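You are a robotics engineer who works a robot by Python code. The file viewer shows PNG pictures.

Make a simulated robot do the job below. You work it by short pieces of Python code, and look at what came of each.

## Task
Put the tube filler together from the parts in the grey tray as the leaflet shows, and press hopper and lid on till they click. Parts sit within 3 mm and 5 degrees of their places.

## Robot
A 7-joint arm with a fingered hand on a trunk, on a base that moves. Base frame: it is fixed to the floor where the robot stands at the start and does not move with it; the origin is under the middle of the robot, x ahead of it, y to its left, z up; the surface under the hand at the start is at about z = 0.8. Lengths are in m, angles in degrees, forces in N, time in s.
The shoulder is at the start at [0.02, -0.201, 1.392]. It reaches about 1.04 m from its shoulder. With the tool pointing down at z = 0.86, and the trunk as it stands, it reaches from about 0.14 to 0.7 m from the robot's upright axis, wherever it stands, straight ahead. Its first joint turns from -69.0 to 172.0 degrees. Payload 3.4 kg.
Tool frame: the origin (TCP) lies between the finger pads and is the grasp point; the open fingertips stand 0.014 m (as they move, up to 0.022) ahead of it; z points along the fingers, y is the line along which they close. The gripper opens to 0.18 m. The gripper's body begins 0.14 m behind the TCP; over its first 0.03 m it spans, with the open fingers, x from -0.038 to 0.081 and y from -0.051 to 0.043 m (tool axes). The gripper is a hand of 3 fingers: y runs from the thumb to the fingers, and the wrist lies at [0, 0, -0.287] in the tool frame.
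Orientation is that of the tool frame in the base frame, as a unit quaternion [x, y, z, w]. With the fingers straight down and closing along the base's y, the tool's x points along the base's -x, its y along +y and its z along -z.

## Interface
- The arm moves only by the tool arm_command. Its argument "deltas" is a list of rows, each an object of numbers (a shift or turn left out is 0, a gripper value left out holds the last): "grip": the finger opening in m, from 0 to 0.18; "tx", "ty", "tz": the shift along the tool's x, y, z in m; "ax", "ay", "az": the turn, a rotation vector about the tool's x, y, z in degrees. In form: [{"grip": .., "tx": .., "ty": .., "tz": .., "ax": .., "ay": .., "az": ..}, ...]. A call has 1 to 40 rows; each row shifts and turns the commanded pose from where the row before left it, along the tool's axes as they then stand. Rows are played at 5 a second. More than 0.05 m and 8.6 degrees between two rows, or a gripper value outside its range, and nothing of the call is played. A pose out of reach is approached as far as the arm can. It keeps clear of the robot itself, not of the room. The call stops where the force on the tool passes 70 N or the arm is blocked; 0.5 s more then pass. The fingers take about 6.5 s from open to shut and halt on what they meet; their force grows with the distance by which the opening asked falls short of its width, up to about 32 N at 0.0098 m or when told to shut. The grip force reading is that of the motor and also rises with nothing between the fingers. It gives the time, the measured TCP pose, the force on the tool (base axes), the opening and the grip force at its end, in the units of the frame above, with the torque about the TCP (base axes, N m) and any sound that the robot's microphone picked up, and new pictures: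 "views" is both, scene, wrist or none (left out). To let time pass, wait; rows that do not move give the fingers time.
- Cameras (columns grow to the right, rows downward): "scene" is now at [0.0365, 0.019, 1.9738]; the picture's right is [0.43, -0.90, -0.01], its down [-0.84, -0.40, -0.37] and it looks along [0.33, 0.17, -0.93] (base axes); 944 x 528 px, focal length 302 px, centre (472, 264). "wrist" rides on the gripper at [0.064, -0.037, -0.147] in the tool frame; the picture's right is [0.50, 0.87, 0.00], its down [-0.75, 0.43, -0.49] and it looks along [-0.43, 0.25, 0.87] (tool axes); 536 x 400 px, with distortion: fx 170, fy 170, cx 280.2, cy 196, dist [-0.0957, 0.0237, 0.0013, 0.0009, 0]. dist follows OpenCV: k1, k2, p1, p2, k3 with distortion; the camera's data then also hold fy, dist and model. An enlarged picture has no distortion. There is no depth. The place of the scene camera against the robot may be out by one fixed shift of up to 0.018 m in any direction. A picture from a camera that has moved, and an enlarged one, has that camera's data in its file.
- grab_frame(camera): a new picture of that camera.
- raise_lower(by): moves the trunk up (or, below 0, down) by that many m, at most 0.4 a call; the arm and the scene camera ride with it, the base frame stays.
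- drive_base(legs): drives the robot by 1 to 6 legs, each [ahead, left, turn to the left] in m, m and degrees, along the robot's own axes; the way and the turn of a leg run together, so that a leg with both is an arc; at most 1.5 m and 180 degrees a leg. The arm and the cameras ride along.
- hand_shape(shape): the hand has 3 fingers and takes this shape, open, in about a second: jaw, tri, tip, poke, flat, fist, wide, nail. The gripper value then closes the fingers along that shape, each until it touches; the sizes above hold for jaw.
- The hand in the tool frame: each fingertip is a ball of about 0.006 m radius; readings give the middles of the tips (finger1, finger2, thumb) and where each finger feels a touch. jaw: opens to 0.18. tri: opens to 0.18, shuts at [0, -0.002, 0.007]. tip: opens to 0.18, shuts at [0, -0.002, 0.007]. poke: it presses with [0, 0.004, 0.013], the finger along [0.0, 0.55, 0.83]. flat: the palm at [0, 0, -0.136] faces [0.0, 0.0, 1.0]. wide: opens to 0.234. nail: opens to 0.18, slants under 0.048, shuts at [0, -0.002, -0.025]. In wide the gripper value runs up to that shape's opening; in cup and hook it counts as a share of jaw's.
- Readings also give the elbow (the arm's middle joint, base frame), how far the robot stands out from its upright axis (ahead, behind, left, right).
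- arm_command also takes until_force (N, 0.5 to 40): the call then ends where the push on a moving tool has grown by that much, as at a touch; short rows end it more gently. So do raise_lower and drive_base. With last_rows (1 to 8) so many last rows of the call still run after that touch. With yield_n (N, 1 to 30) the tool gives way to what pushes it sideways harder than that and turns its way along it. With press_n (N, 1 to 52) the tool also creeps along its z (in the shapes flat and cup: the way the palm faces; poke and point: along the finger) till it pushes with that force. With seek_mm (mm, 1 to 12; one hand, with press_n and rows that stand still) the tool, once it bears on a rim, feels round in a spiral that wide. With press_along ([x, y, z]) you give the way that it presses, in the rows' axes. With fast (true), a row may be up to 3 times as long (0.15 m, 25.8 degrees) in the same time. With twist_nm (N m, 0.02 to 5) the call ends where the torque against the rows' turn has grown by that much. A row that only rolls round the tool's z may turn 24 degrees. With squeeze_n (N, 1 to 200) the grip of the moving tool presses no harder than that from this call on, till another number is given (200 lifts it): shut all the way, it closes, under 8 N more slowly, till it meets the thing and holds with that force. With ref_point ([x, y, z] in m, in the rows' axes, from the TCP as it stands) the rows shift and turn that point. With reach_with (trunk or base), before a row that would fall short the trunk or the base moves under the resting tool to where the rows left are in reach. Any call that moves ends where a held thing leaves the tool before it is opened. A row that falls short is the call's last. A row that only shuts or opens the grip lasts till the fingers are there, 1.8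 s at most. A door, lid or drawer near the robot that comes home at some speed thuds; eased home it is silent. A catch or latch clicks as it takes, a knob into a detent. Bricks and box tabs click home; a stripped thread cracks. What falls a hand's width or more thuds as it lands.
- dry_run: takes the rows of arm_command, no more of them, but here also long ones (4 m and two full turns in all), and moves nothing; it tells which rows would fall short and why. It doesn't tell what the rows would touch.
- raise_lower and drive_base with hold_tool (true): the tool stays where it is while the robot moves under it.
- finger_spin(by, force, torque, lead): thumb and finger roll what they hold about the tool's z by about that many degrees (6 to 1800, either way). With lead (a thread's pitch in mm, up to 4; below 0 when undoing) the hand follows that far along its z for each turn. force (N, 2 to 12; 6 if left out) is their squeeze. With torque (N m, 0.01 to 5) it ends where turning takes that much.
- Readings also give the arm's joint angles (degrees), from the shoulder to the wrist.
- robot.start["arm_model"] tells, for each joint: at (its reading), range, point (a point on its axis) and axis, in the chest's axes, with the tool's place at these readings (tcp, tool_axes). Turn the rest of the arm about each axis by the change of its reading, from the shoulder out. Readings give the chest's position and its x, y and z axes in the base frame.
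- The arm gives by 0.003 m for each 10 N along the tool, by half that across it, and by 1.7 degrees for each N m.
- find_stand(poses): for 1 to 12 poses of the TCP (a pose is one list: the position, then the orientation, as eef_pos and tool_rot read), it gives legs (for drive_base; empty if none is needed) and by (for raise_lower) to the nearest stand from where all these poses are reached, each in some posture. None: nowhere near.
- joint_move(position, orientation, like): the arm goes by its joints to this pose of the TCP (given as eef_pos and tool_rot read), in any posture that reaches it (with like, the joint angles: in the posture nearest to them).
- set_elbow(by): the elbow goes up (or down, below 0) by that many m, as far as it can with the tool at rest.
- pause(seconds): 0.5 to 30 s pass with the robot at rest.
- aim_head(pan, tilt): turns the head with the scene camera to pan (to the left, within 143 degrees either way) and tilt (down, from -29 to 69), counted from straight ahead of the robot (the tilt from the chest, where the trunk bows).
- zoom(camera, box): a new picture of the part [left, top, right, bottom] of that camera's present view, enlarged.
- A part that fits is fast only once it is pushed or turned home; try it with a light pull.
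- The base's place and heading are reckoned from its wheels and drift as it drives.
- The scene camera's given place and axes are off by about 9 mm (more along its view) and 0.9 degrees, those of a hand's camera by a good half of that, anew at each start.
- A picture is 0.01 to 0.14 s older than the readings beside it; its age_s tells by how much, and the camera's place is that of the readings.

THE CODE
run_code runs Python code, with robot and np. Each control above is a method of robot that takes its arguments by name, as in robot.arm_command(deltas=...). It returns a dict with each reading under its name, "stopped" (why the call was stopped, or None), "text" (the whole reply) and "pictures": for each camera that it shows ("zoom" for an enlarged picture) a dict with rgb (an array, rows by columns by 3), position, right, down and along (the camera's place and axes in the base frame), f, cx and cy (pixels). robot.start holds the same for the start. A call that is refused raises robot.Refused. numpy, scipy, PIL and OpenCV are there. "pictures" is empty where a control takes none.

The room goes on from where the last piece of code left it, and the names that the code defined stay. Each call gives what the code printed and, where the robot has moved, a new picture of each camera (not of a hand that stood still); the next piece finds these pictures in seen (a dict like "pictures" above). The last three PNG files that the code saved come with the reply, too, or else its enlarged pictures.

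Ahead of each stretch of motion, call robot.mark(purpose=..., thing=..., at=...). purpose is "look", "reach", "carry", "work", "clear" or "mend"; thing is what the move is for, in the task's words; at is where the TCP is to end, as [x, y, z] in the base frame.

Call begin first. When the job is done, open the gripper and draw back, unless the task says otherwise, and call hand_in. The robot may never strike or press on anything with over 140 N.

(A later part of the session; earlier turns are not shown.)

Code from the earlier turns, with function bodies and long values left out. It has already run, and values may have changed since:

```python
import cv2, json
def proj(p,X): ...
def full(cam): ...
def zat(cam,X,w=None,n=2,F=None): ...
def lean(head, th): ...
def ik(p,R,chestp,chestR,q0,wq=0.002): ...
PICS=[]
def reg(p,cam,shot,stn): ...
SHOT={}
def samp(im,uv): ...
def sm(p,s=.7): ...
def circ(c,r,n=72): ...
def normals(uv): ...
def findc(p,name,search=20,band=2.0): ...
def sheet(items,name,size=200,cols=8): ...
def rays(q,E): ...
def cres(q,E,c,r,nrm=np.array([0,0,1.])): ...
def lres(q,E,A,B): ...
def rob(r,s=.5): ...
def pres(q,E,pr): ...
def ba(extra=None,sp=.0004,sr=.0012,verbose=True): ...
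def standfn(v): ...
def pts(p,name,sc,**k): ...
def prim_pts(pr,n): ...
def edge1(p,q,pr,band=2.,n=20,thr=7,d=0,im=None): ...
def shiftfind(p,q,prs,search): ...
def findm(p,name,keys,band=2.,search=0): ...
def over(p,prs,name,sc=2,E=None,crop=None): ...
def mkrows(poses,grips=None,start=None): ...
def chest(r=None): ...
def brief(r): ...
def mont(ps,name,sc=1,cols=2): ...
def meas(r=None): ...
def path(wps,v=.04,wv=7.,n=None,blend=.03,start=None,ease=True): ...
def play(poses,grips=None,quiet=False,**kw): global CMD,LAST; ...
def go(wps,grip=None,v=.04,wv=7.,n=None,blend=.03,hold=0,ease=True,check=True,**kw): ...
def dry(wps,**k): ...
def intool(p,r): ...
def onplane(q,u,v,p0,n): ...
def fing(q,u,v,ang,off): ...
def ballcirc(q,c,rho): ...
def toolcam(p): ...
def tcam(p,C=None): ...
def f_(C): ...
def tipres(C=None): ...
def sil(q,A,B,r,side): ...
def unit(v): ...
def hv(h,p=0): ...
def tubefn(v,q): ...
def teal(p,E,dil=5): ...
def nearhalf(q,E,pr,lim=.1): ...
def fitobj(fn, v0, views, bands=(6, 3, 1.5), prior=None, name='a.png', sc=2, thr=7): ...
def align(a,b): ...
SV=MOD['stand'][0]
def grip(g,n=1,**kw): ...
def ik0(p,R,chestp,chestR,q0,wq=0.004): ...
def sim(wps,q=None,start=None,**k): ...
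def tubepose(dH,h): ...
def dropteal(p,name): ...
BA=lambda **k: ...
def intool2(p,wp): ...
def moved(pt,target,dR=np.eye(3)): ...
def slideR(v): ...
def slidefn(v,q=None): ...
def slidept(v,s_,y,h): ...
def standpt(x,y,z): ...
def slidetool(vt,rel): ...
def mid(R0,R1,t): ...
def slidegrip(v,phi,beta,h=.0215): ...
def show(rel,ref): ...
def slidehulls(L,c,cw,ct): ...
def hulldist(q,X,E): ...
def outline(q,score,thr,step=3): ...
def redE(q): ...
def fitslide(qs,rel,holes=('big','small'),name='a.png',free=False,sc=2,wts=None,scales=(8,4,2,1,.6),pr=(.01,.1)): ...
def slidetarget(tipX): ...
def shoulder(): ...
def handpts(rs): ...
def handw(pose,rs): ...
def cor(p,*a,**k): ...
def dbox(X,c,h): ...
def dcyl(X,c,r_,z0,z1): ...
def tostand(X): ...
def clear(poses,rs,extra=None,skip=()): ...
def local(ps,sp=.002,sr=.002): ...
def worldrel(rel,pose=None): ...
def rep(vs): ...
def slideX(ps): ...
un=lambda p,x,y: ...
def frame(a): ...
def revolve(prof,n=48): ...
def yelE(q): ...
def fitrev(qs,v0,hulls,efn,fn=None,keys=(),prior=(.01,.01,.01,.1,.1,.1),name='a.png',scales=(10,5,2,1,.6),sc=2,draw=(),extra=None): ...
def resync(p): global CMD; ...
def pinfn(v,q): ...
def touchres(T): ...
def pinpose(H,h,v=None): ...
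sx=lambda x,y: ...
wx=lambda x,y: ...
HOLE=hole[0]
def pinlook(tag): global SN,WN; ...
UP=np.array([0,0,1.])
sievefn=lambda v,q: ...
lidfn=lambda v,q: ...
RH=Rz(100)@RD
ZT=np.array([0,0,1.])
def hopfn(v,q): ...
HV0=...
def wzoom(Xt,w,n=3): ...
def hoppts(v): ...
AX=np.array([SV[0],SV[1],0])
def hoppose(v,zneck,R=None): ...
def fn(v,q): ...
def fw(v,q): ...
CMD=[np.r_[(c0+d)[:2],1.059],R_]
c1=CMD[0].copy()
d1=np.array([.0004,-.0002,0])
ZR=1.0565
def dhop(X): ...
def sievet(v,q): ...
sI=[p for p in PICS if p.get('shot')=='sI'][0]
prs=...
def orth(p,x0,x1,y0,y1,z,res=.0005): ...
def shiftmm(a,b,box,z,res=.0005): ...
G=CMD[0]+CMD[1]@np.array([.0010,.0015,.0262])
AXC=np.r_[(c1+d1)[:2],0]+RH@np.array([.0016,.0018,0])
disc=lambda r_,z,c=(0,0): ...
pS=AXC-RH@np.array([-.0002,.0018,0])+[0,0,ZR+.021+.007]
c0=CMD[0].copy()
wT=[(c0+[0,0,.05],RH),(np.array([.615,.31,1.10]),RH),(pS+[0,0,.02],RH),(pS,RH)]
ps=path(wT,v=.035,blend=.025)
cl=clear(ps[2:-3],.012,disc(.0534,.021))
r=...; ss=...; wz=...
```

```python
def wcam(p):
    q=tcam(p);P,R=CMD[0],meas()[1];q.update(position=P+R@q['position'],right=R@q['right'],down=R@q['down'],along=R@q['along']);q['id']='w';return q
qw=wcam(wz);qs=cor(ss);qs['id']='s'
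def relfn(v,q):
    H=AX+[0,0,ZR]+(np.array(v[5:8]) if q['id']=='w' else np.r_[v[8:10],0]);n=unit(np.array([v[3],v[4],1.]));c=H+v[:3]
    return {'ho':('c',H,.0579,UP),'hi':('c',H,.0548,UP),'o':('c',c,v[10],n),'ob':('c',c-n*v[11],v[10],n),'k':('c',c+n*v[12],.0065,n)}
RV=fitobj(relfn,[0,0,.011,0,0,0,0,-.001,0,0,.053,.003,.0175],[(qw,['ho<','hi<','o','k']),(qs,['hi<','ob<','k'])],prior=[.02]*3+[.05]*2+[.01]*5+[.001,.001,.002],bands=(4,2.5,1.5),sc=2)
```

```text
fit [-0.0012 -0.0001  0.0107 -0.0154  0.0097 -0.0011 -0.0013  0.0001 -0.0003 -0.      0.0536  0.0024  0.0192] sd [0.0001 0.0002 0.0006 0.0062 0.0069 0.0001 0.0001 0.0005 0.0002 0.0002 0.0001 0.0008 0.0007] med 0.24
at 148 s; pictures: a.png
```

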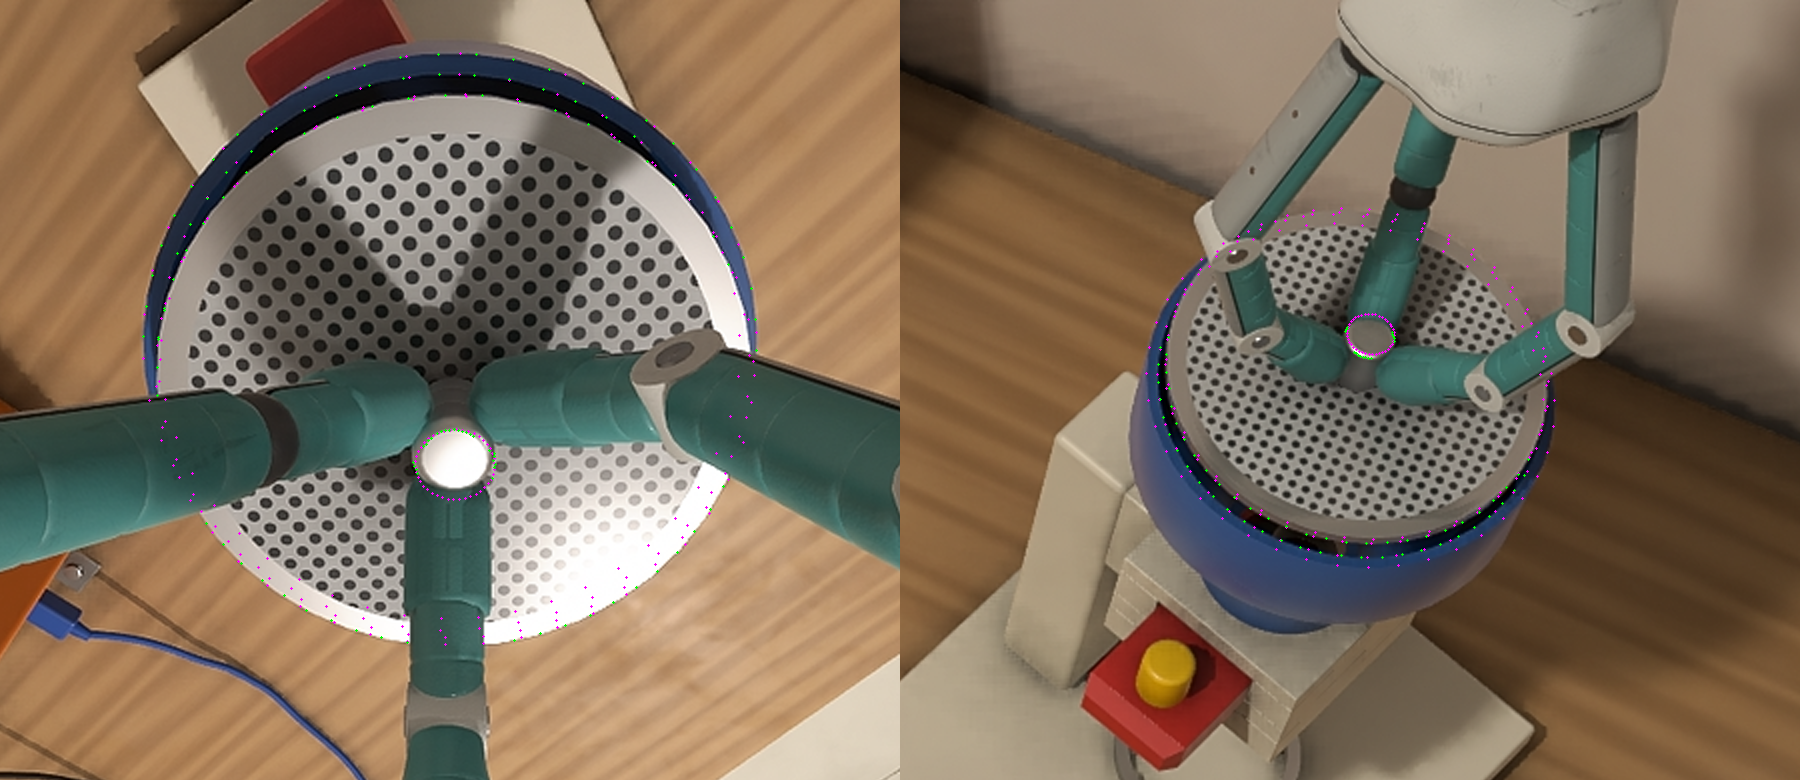

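```python
c0=CMD[0].copy();d=np.array([.0012,.0001,0])
zs=[.002,.004,.006,.008,.010,.012,.015,.019,.023,.027,.031,.034,.036,.0375,.039,.040,.041]
r=play([(c0+d*min(1,(i+1)/2)-[0,0,z],RH) for i,z in enumerate(zs)],until_force=3)
wz=wzoom([0,0,.0],215,4)
ss=reg(zat('scene',[.669,.479,.97],None,4),'scene','sN',2)
mont([wz],'a.png',2,1);mont([ss['rgb'][50:400,300:700]],'b.png',3,1);print(toolcam(wz)[0])
```

```text
time: 151.9
eef_pos: [0.6705, 0.4788, 1.05]
tool_rot: [0.767, -0.641, -0.001, -0.002]
ft_force: [-0.5, -0.3, 1.4]
wrist_torque: [-0.03, -0.01, 0.0]
finger_gap: 0.0097
finger_force: 6.3
fingertips: [[0.0096, 0.0065, 0.0066], [-0.0106, 0.0062, 0.0069], [0.0004, -0.0088, 0.0063]]
touch: [[0.0063, 0.0046, 0.0073], [-0.0063, 0.0056, 0.007], [-0.0003, -0.005, 0.0068]]
joint angles: [79.8, 7.2, -74.0, 55.9, -106.8, 95.9, 36.2]
elbow: [0.4484, 0.198, 1.3109]
joints allow a turn about the tool's z of: [140.0, -200.0]
robot x, y, heading: [0.0455, 0.4169, -0.0]
chest position: [0.0509, 0.414, 1.3715]
stopped in row 16: the force on the tool changed by as much as was asked; the commanded pose now lies on the row's line, as far along as the tool got
stopped: stopped in row 16: the force on the tool changed by as much as was asked; the commanded pose now lies on the row's line, as far along as the tool got | meas-cmd mm [0. 0. 0.] deg [ 0.25 -0.06  0.23]
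[0.6714 0.4791 1.0502]
at 152 s; pictures: scene, wrist, a.png, b.png
```

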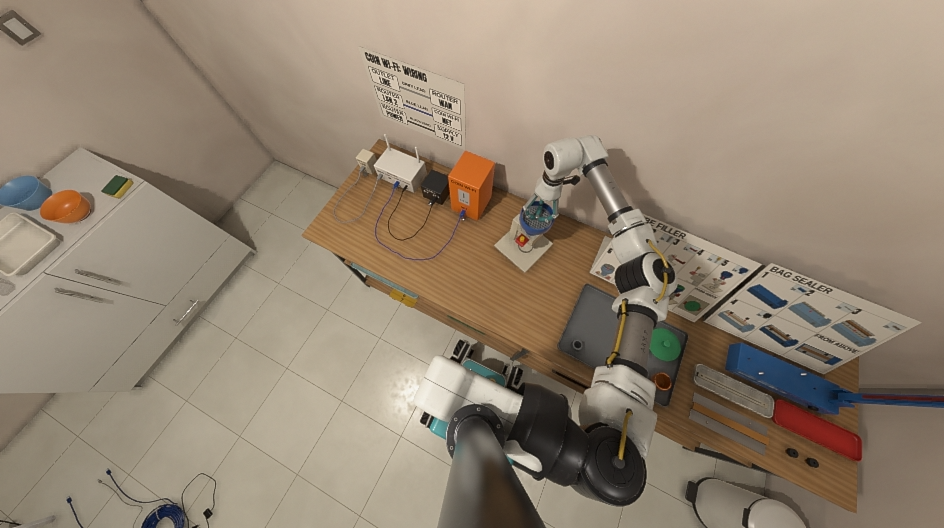

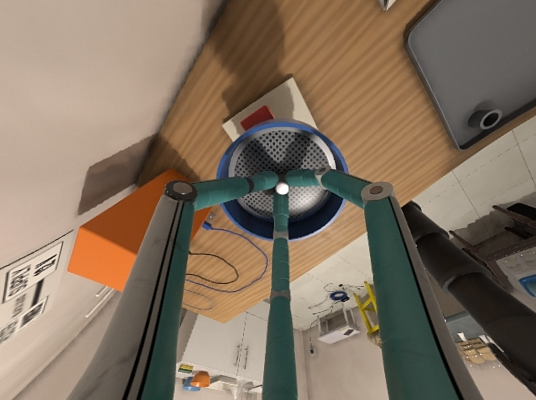

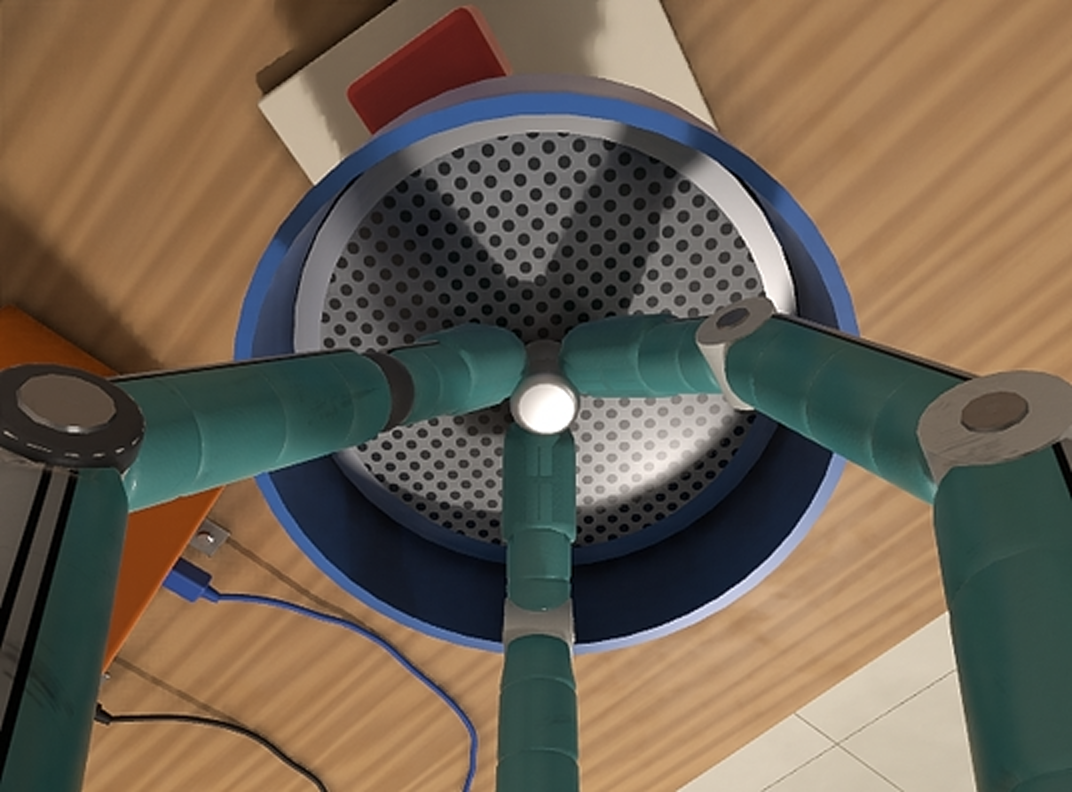

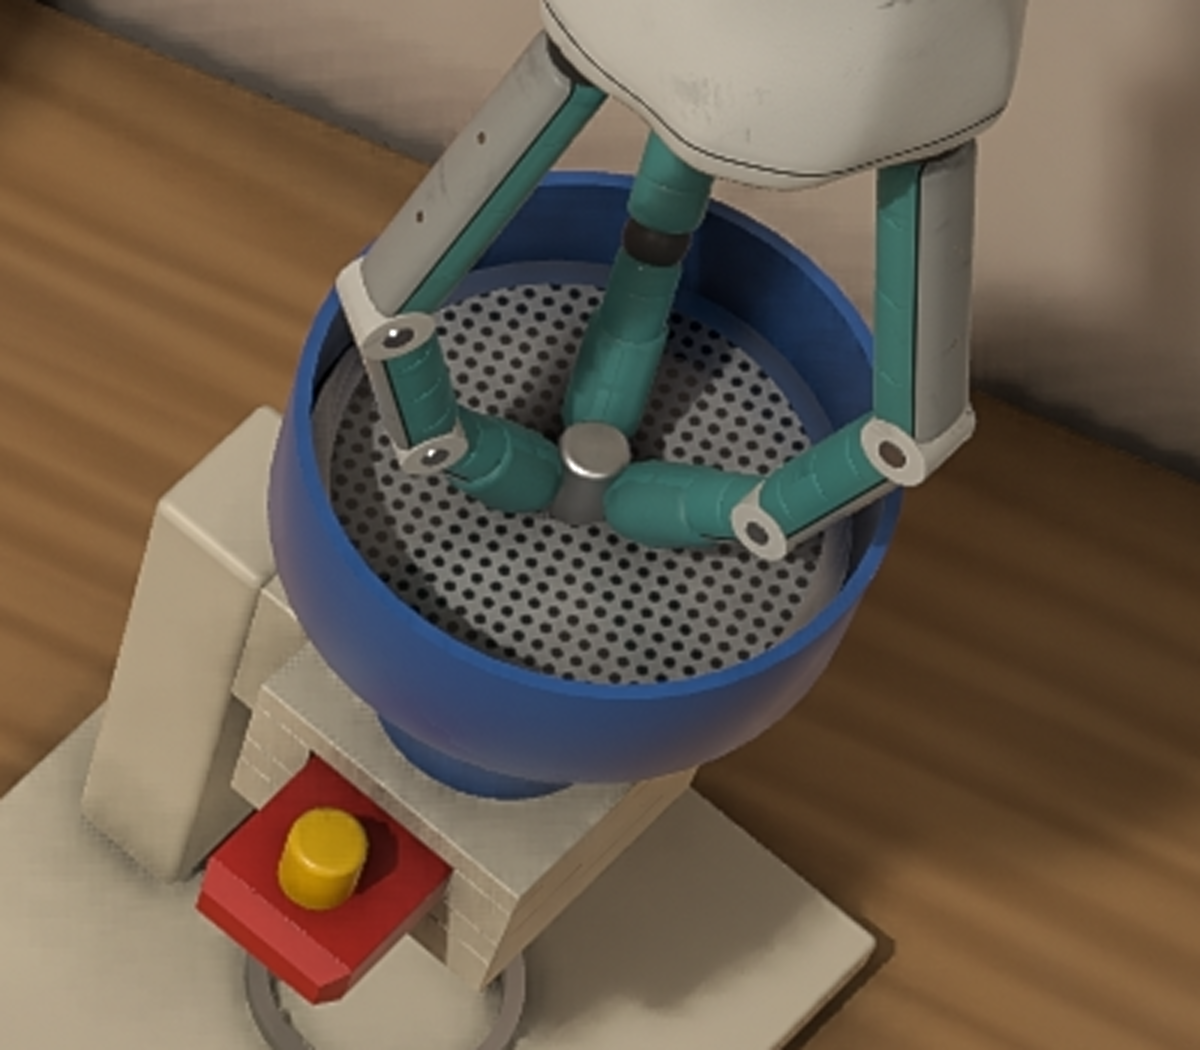

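```python
CMD=[np.r_[(c0+d)[:2],1.049],RH];c3=CMD[0].copy();AXC=AX+[-.0006,-.0012,0]
GL=np.array([.5177,-.1274,.8315])
wL=[(c3+[0,0,.05],RH),(c3+[-.035,-.14,.048],RH),(GL+[.01,.04,.10],RH),(GL+[0,0,.05],RH),(GL+[0,0,.028],RH)]
ps=path(wL,v=.038,blend=.02);print(len(ps));dry(wL,v=.038,blend=.02)
gr=[.021]*3+[.04]*(len(ps)-3)
print([(np.round(p-c3,3)).tolist() for p,R in ps[:5]])
if min(clear(ps[2:],.026).values())>8:
    robot.mark(purpose='clear',thing='sieve',at=(c3+[0,0,.05]).tolist())
    r=grip(.021,1,quiet=True);print(r['finger_gap'],r['fingertips'],r['ft_force'],r.get('touch'))
    if r['finger_gap']>.018:
        robot.mark(purpose='reach',thing='lid',at=GL.tolist())
        r=play(ps,gr)
```

```text
23
every row is in reach
[[-0.0, -0.0, 0.01], [-0.0, -0.0, 0.031], [-0.003, -0.013, 0.049], [-0.012, -0.048, 0.049], [-0.021, -0.084, 0.049]]
clearance mm {'head': 128.4, 'column': 132.8, 'collar': 117.9, 'wall': 153.2, 'leaflet': 107.1, 'hopper': 28.3, 'table': 46.0, 'sealer': 161.7, 'slide': 116.7, 'pin': 123.6}
0.0202 [[0.0142, 0.0083, 0.0071], [-0.0154, 0.0084, 0.0066], [0.0007, -0.0166, 0.0057]] [0.3, -0.2, -0.3] None
time: 159.8
eef_pos: [0.5188, -0.1273, 0.8588]
tool_rot: [0.767, -0.641, -0.001, -0.002]
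ft_force: [0.4, -0.2, -0.7]
wrist_torque: [0.02, 0.01, 0.02]
finger_gap: 0.0389
finger_force: 0.1
fingertips: [[0.0226, 0.0131, 0.0074], [-0.0236, 0.0125, 0.0077], [0.0004, -0.026, 0.0081]]
joint angles: [50.6, 72.3, -71.4, 70.8, -94.6, 67.9, -12.8]
elbow: [0.1856, -0.1414, 1.286]
joints allow a turn about the tool's z of: [180.0, -150.0]
robot x, y, heading: [0.0456, 0.4169, -0.0]
chest position: [0.0489, 0.4082, 1.3711]
stopped: None | meas-cmd mm [ 1.1  0.1 -0.7] deg [ 0.25 -0.06  0.23]
at 160 s; pictures: scene, wrist
```

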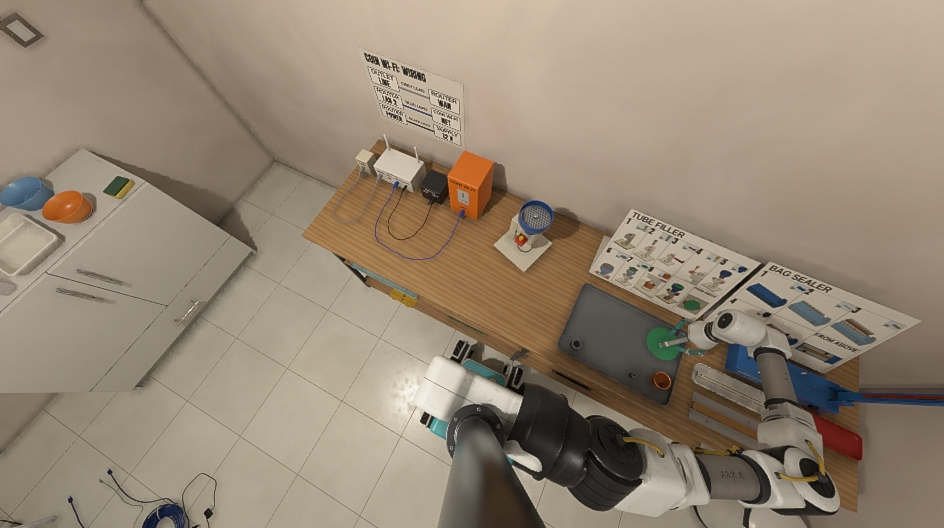

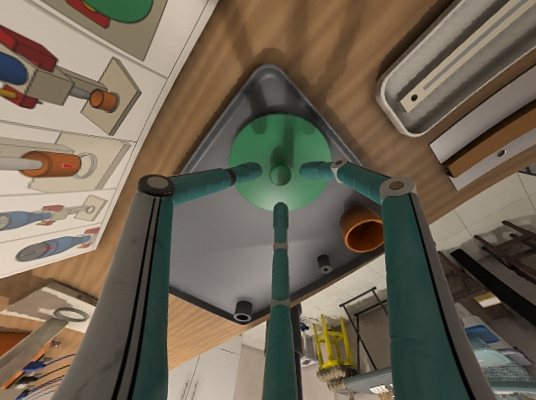

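```python
ss=reg(zat('scene',[.669,.479,.97],None,4),'scene','sO',2);SO=ss
qs=cor(ss);qs['id']='s'
def relfn2(v,q):
    D=relfn(v,q);D['i']=('c',D['o'][1],.0473,D['o'][3]);return D
RV2=fitobj(relfn2,[0,0,-.026,0,0,0,0,0,0,0,.0535,.003,.018],[(qs,['hi','ho>','o>','k'])],prior=[.0006]*2+[.02]+[.05]*2+[.01]*5+[.0001,.001,.002],bands=(4,2.5,1.5),sc=3,thr=4)
F=full('wrist')
WL={k:reg(zat('wrist',X,w,3,F),'wrist','wL',2) for k,X,w in (('lid',[.5195,-.126,.814],160),('cup',[.384,-.136,.822],90),('stand',[.669,.479,.84],110))}
def lidt(v,q):
    n=unit(np.array([v[3],v[4],1.]));c=np.array(v[:3])
    return {'o':('c',c+n*.001,.0579,n),'k':('c',c-n*v[5],v[6],n),'kb':('c',c,v[6],n)}
LT0=fitobj(lidt,[0,0,.0445,0,0,.017,.011],[(tcam(WL['lid']),['o','k>','kb<'])],prior=[.05,.05,.05,.004,.004,.003,.001],sc=2,name='b.png')
mont([WL['cup'],WL['stand']],'c.png',1.7,2)
```

```text
fit [ 0.     -0.0004 -0.0247 -0.0143  0.0039 -0.     -0.     -0.     -0.0005 -0.0001  0.0535  0.003   0.0189] sd [0.0006 0.0002 0.0011 0.0168 0.0065 0.01   0.01   0.01   0.0001 0.0001 0.0001 0.001  0.0013] med 0.19
fit [ 0.0012 -0.0013  0.0417  0.0009  0.0027  0.0183  0.0113] sd [0.0001 0.0001 0.0002 0.0036 0.003  0.0007 0.0002] med 0.2
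at 160 s; pictures: a.png, b.png, c.png
```

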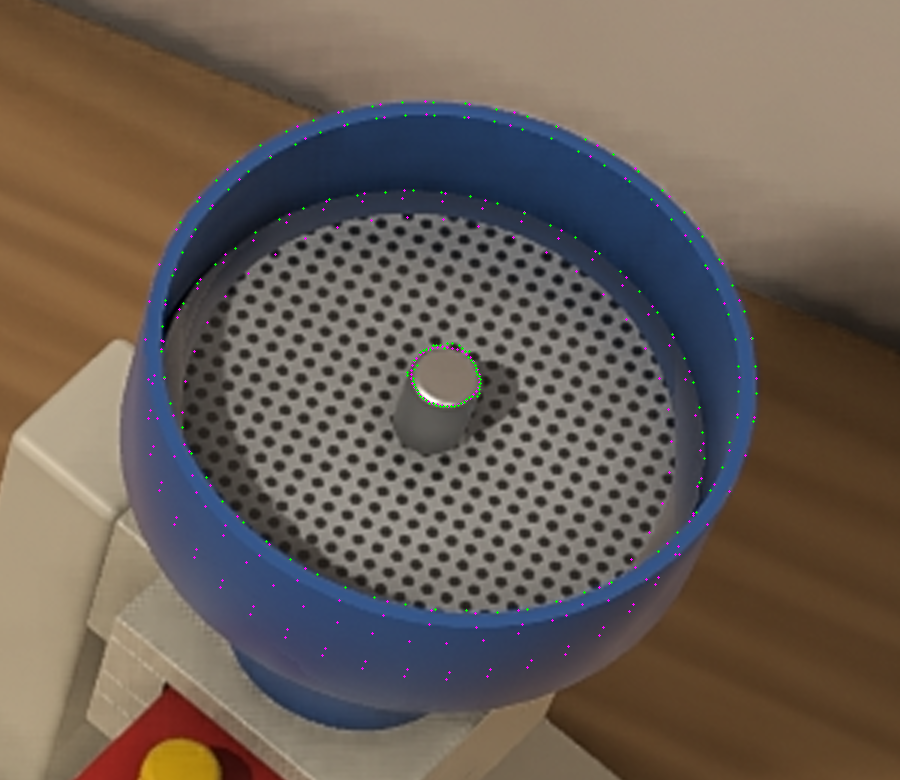

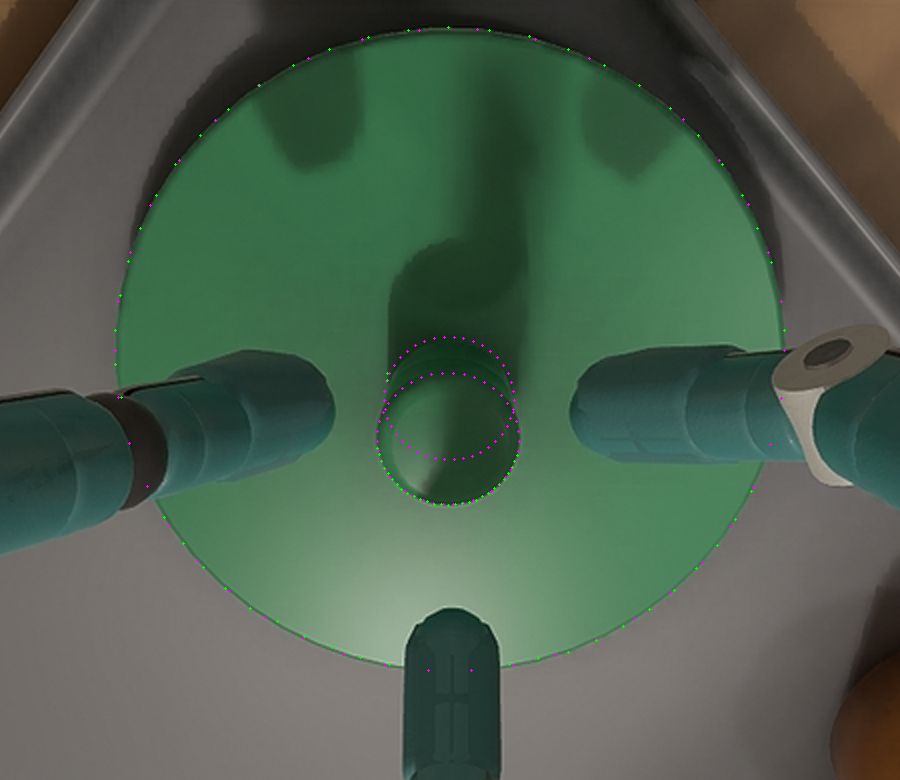

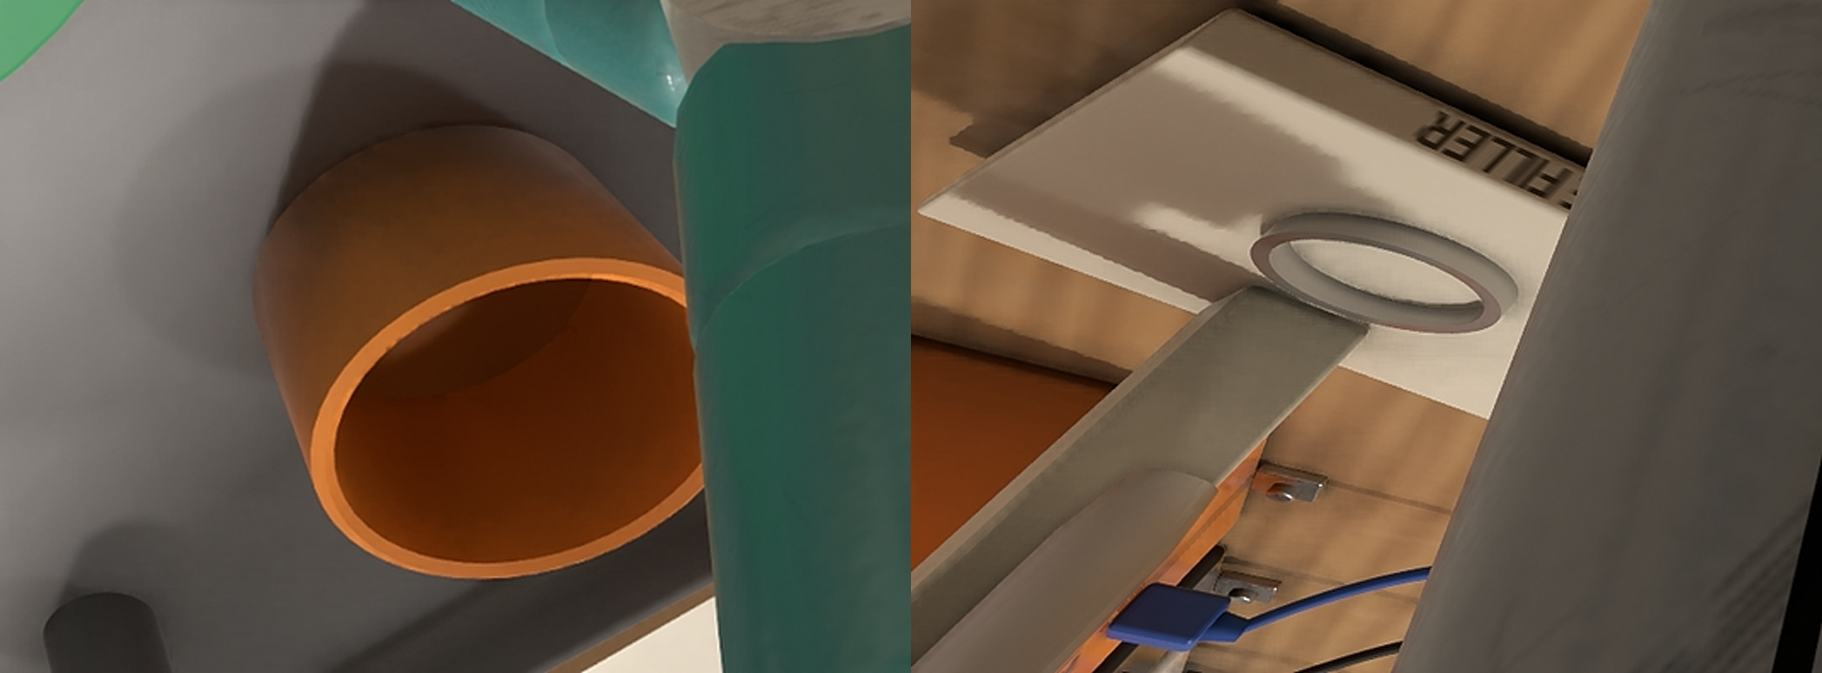

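```python
wH_=[p for p in PICS if p.get('shot')=='wH'][0]
def ledge(v,q):
    c=np.array(HV0[:3]);n=unit(np.r_[HV0[3:5],1.]);return {'lo':('c',c+n*v[0],v[2],n),'li':('c',c+n*v[0],v[1],n)}
fitobj(ledge,[.029,.046,.0548],[(tcam(wH_),['lo>','li'])],prior=[.01,.01,.002],bands=(4,2.5,1.5),sc=2,thr=3)
# sieve while still held, on the ledge (wrist picture)
def f2(v,q):
    H=np.array(v[:3]);n=unit(np.array([v[6],v[7],1.]));return {'ho':('c',H,.0579,ZT),'hi':('c',H,.0548,ZT),'o':('c',H+v[3:6],.0535,n)}
fitobj(f2,[0,.002,-.007,0,0,.025,0,0],[(tcam(wz),['ho','hi','o>'])],prior=[.01]*3+[.0007]*2+[.01]+[.02]*2,bands=(5,2.5,1.5),sc=2,thr=3,name='b.png')
```

```text
fit [0.0289 0.0459 0.055 ] sd [0.0003 0.0001 0.0002] med 0.18
fit [-0.0007  0.0024 -0.0075  0.0001 -0.      0.0258  0.0035 -0.0021] sd [0.0001 0.0001 0.0001 0.0006 0.0005 0.0008 0.0153 0.0142] med 0.18
at 160 s; pictures: a.png, b.png
```

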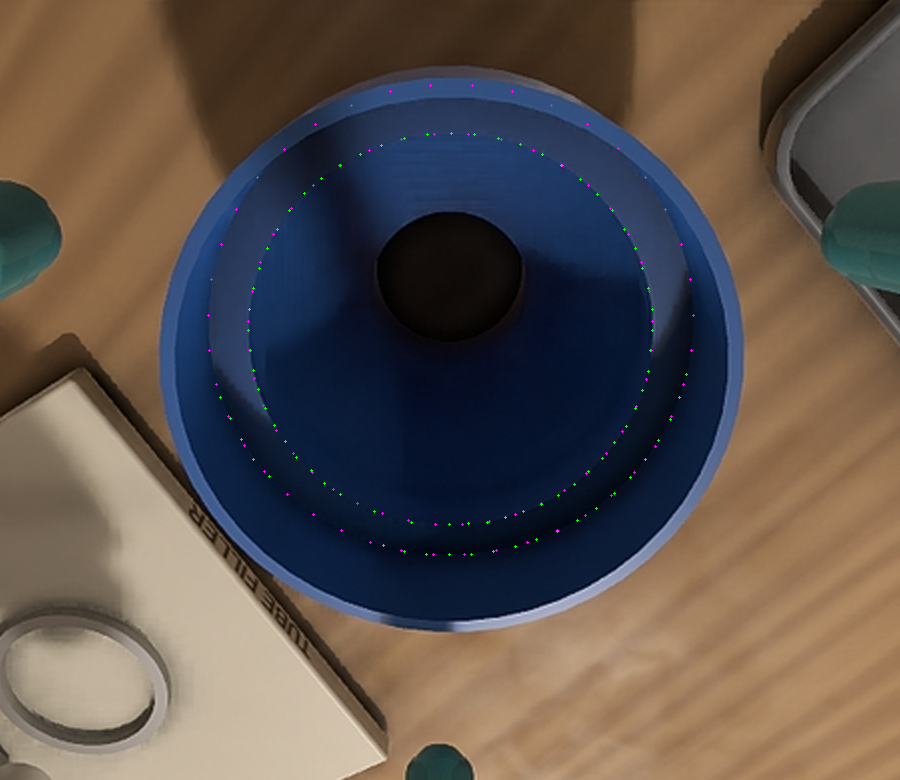

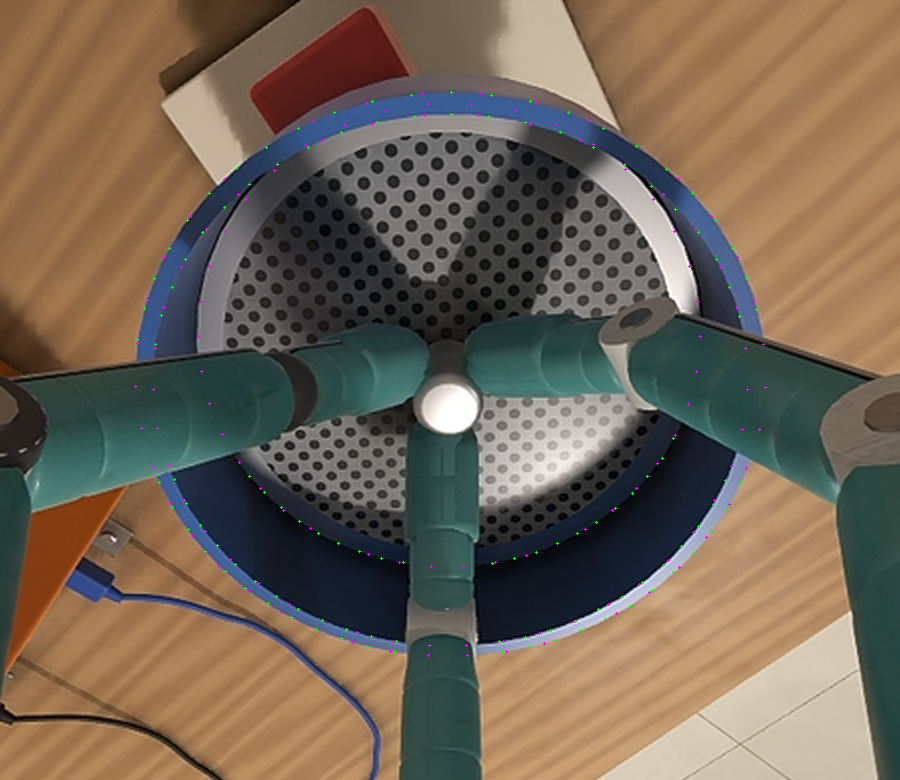

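```python
G=CMD[0]+CMD[1]@np.array([.0012,-.0023,.0253])
robot.mark(purpose='reach',thing='lid',at=G.tolist())
r=go([(G,RH)],grip=.031,v=.01,quiet=True);print(r['stopped'],r['ft_force'],r['finger_gap'],r['finger_force'],r.get('touch'))
if not r['stopped'] and r['finger_force']<1 and abs(r['ft_force'][2])<2.5:
    r=grip(0.0,2,squeeze_n=11)
wz=wzoom([0,0,.0165],180)
LT1=fitobj(lidt,[0,0.001,.0165,0,0,.018,.0112],[(tcam(wz),['o','k>'])],prior=[.05,.05,.05,.05,.05,.001,.001],sc=2)
```

```text
None [-0.2, -0.6, -0.2] 0.031 0.0 None
time: 163.1
eef_pos: [0.5214, -0.1286, 0.8326]
tool_rot: [0.767, -0.641, -0.001, -0.002]
ft_force: [-0.4, 0.5, -0.2]
mean force: [0.11, 0.07, -0.01]
wrist_torque: [-0.03, -0.02, 0.01]
finger_gap: 0.0201
finger_force: 7.9
fingertips: [[0.0149, 0.0082, 0.0075], [-0.0138, 0.0071, 0.0076], [-0.0006, -0.0128, 0.0066]]
touch: [[0.0119, 0.0064, 0.0064], [-0.0096, 0.0077, 0.0065], [-0.0007, -0.0096, 0.0061]]
joint angles: [49.0, 70.0, -71.8, 67.4, -94.6, 65.6, -14.0]
elbow: [0.1933, -0.1338, 1.2726]
joints allow a turn about the tool's z of: [180.0, -150.0]
robot x, y, heading: [0.0456, 0.4169, -0.0]
chest position: [0.049, 0.4082, 1.3711]
stopped: None | meas-cmd mm [ 1.2 -0.4 -1.6] deg [ 0.25 -0.06  0.23]
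fit [ 0.002   0.0014  0.0159  0.0019 -0.0072  0.0185  0.0114] sd [0.0001 0.0001 0.0003 0.007  0.005  0.0007 0.0002] med 0.2
at 163 s; pictures: scene, wrist, a.png
```

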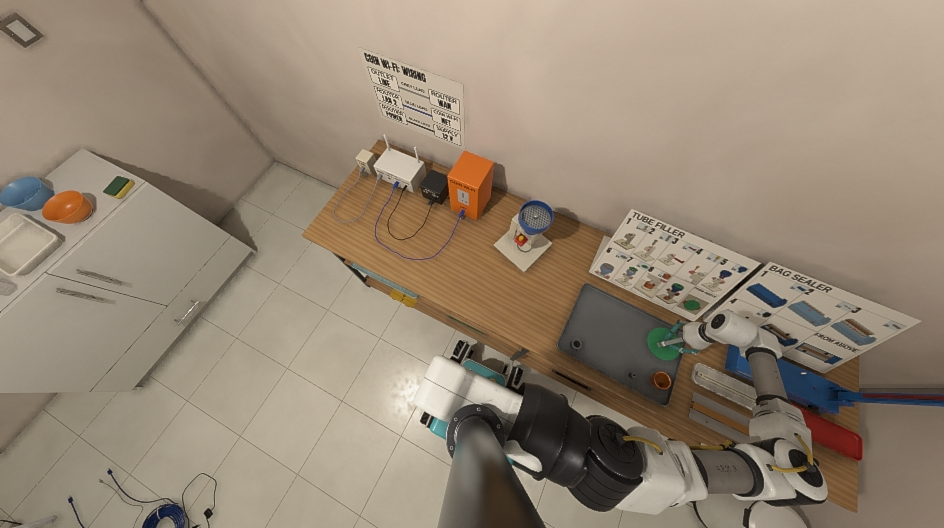

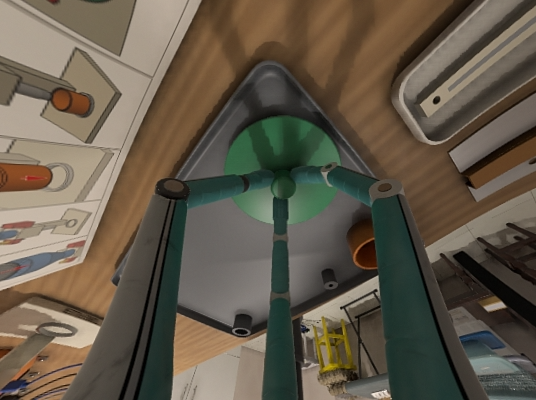

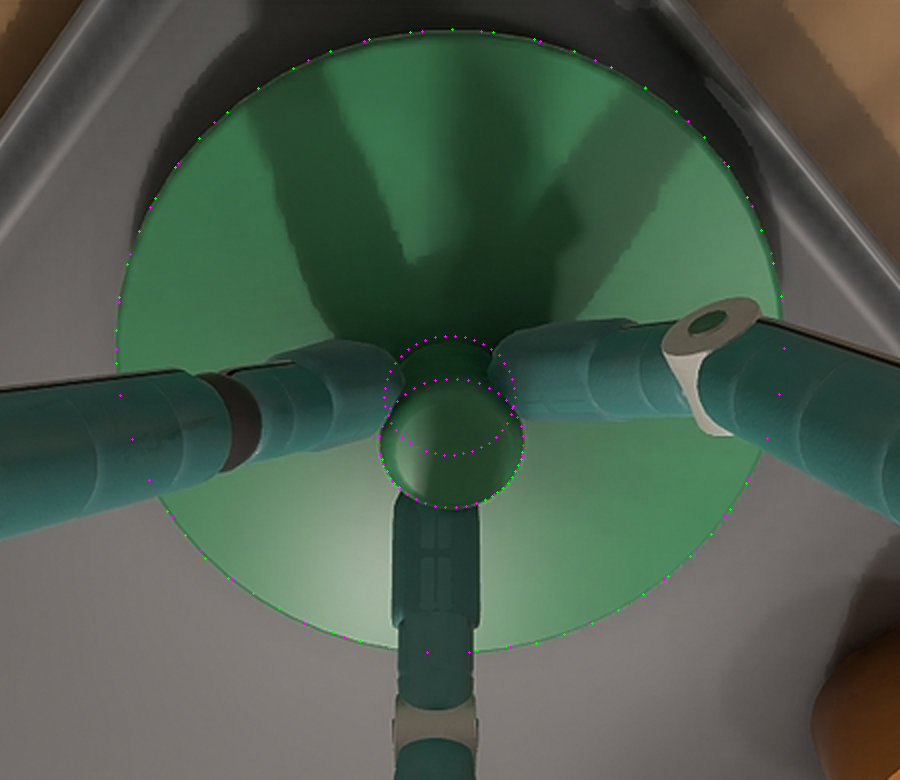

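```python
AXC=np.r_[c3[:2],0]+RH@np.array([-.0007,.0024,0]);print(AXC)
pL=AXC-RH@np.array([.002,.0014,0])+[0,0,ZR+.027+.006];c0=CMD[0].copy()
wT=[(c0+[0,0,.05],RH),(np.array([.622,.29,1.105]),RH),(pL+[0,0,.02],RH),(pL,RH)]
ps=path(wT,v=.036,blend=.025);print(len(ps));cl=clear(ps[2:-3],.015,disc(.058,.027));clear(ps,.015,disc(.058,.027))
if min(cl.values())>12:
    robot.mark(purpose='carry',thing='lid',at=(pL-[0,0,.013]).tolist())
    r=go(wT,v=.036,blend=.025)
    wz=wzoom([0,0,.02],185,4)
    ss=reg(zat('scene',[.669,.479,.97],None,4),'scene','sP',2)
    qw=wcam(wz);qs=cor(ss);qs['id']='s'
    def rell(v,q):
        H=AX+[0,0,ZR]+(np.array(v[5:8]) if q['id']=='w' else np.r_[v[8:10],0]);n=unit(np.array([v[3],v[4],1.]));c=H+v[:3]
        return {'ho':('c',H,.0579,UP),'hi':('c',H,.0548,UP),'o':('c',c-n*.001,.0579,n),'ob':('c',c-n*v[10],.0579,n),'k':('c',c+n*.0185,.0113,n),'hb':('c',H-[0,0,v[11]],.0579,UP)}
    RL=fitobj(rell,[0,0,.017,0,0,*(AXC-AX)[:2],0,-.0003,0,.003,.033],[(qw,['ho<','hi<','o>','ob<','k>']),(qs,['hi<','ho<','ob<','o>','k>'])],prior=[.02]*3+[.05]*2+[.01]*5+[.001,.002],bands=(5,2.5,1.5),sc=2)
```

```text
[0.6677 0.4787 0.    ]
24
clearance mm {'head': 124.3, 'column': 126.1, 'collar': 113.8, 'wall': 162.3, 'leaflet': 93.8, 'hopper': 23.5, 'table': 61.0, 'sealer': 169.5, 'slide': 111.6, 'pin': 117.7}
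clearance mm {'head': 106.4, 'column': 106.0, 'collar': 101.9, 'wall': 152.8, 'leaflet': 79.1, 'hopper': 6.0, 'table': 17.2, 'sealer': 159.6, 'slide': 92.7, 'pin': 98.5}
time: 169.1
eef_pos: [0.6683, 0.4814, 1.0901]
tool_rot: [0.767, -0.641, -0.001, -0.002]
ft_force: [0.0, 0.4, 0.1]
wrist_torque: [0.01, 0.02, 0.03]
finger_gap: 0.0191
finger_force: 8.3
fingertips: [[0.0139, 0.0091, 0.0072], [-0.0143, 0.0099, 0.0073], [-0.0006, -0.0128, 0.0066]]
touch: [[0.0106, 0.0077, 0.0075], [-0.0106, 0.0079, 0.007], [-0.0005, -0.0089, 0.0062]]
joint angles: [82.9, 7.1, -73.4, 56.6, -104.9, 98.7, 37.1]
elbow: [0.451, 0.2002, 1.3339]
joints allow a turn about the tool's z of: [140.0, -210.0]
robot x, y, heading: [0.0456, 0.4168, -0.0]
chest position: [0.0509, 0.4145, 1.371]
stopped: None | meas-cmd mm [-0.4  0.5  0.6] deg [ 0.25 -0.06  0.23]
fit [-0.     -0.0003  0.0102 -0.0146 -0.0073 -0.0008 -0.0012  0.0074  0.0014  0.0009  0.0045  0.033 ] sd [0.0002 0.0002 0.0005 0.0043 0.0051 0.0002 0.0001 0.0005 0.0002 0.0002 0.0005 0.002 ] med 0.45
at 169 s; pictures: scene, wrist, a.png
```

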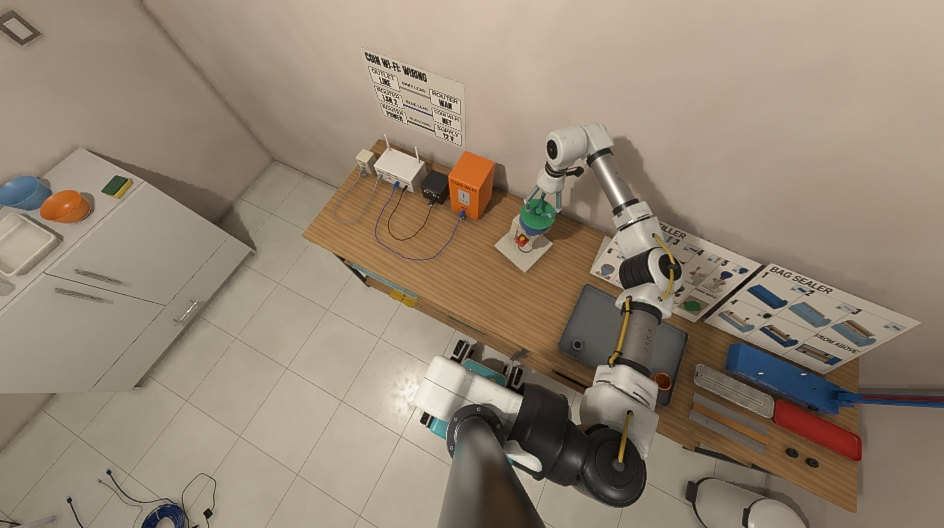

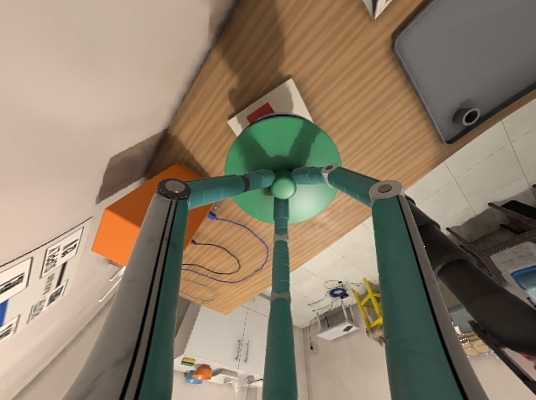

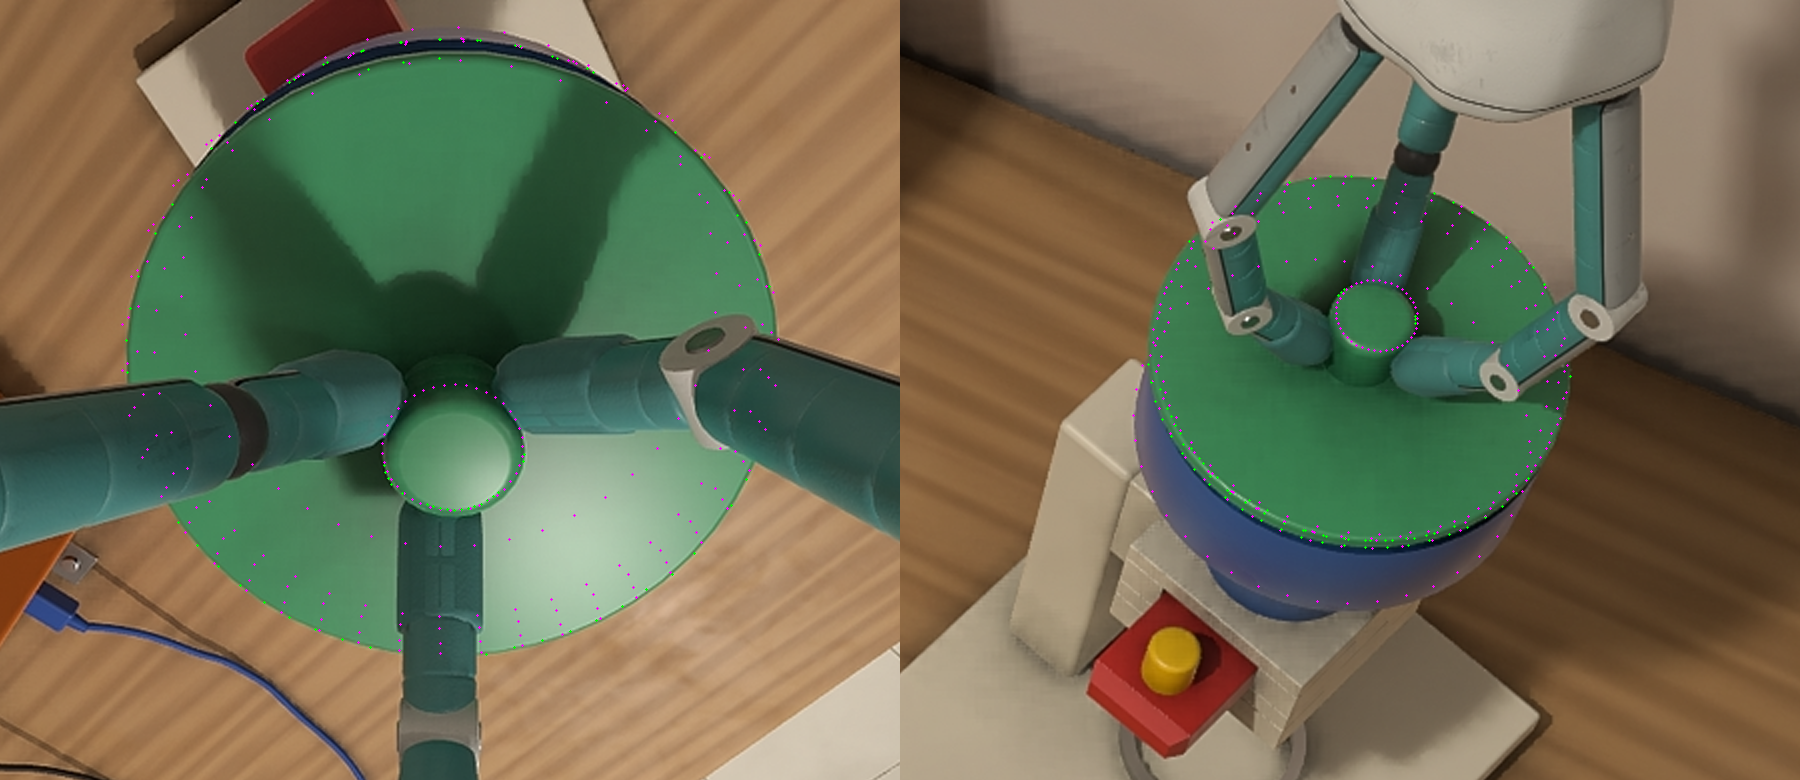

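```python
LT2=fitobj(lidt,LT1,[(tcam(wz),['o>','k>'])],prior=[.05,.05,.05,.05,.05,.0003,.0003],name=None)
LT3=fitobj(lidt,LT1,[(tcam(wz),['o','k>'])],prior=[.05,.05,.05,.05,.05,.0003,.0003],name=None)
print('lid - axis by arm (mm)',(CMD[0]+RH@LT3[:3]-AXC-[0,0,ZR])*1000)
print('scene shot shift vs sO',shiftmm(SO,ss,(.59,.635,.47,.52),.95,.0003),shiftmm(SO,ss,(.58,.66,.55,.63),.814))
q0=cor(SO);q0['id']='s'
HO=fitobj(lambda v,q:{'ho':('c',AX+[v[0],v[1],ZR],.0579,UP),'hi':('c',AX+[v[0],v[1],ZR],.0548,UP),'hb':('c',AX+[v[0],v[1],ZR-v[2]],v[4],UP),'no':('c',AX+[v[0],v[1],.9565],v[3],UP)},[-.0005,0,.033,.027,.0579],[(q0,['hi','ho>','hb<','no<'])],bands=(3,1.5),name='b.png',sc=3)
def rell(v,q):
    H=AX+[0,0,ZR]+(np.array(v[5:8]) if q['id']=='w' else np.r_[v[8:10],0]);n=unit(np.array([v[3],v[4],1.]));c=H+v[:3]
    return {'ho':('c',H,.0579,UP),'o':('c',c-n*.001,.0579,n),'k':('c',c+n*.0185,.0113,n),'hb':('c',H-[0,0,HO[2]],HO[4],UP),'no':('c',H-[0,0,.1],HO[3],UP)}
v0=np.array([0,0,.0172,0,0,*(AXC-AX)[:2],0,-.0003,0])
Eh=edge1(qw,qw,rell(v0,qw)['ho'],2.5,n=60);Eh=Eh[Eh[:,1]<45];print(len(Eh))
RL=fitobj(rell,v0,[(qw,[('ho',Eh),'o','k>']),(qs,['hb<','no<','o>','k>'])],prior=[.02,.02,.001]+[.05]*2+[.01,.01,.0005,.01,.01],bands=(3,2,1.5),sc=2)
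```

```text
fit [ 0.0034  0.0009  0.0149 -0.006  -0.0074  0.0185  0.0116] sd [0.0006 0.0004 0.001  0.0082 0.0067 0.0003 0.0002] med 0.25
fit [ 0.002   0.0019  0.0164 -0.0017 -0.0082  0.0185  0.0115] sd [0.0001 0.0001 0.0003 0.0059 0.0052 0.0003 0.0001] med 0.24
lid - axis by arm (mm) [-0.4781 -0.0767 16.623 ]
scene shot shift vs sO (0.984, array([0.21, 0.01], dtype=float32)) (0.99, array([ 0.21, -0.  ], dtype=float32))
fit [-0.0005 -0.0001  0.0342  0.0269  0.0578] sd [0.0001 0.0001 0.0007 0.0002 0.0003] med 0.15
27
fit [-0.0009  0.0001  0.0158  0.016  -0.0115 -0.0008 -0.0007  0.0001 -0.0004 -0.0002] sd [0.0002 0.0002 0.0003 0.0053 0.005  0.0002 0.0002 0.0004 0.0001 0.0002] med 0.22
at 169 s; pictures: b.png, a.png
```

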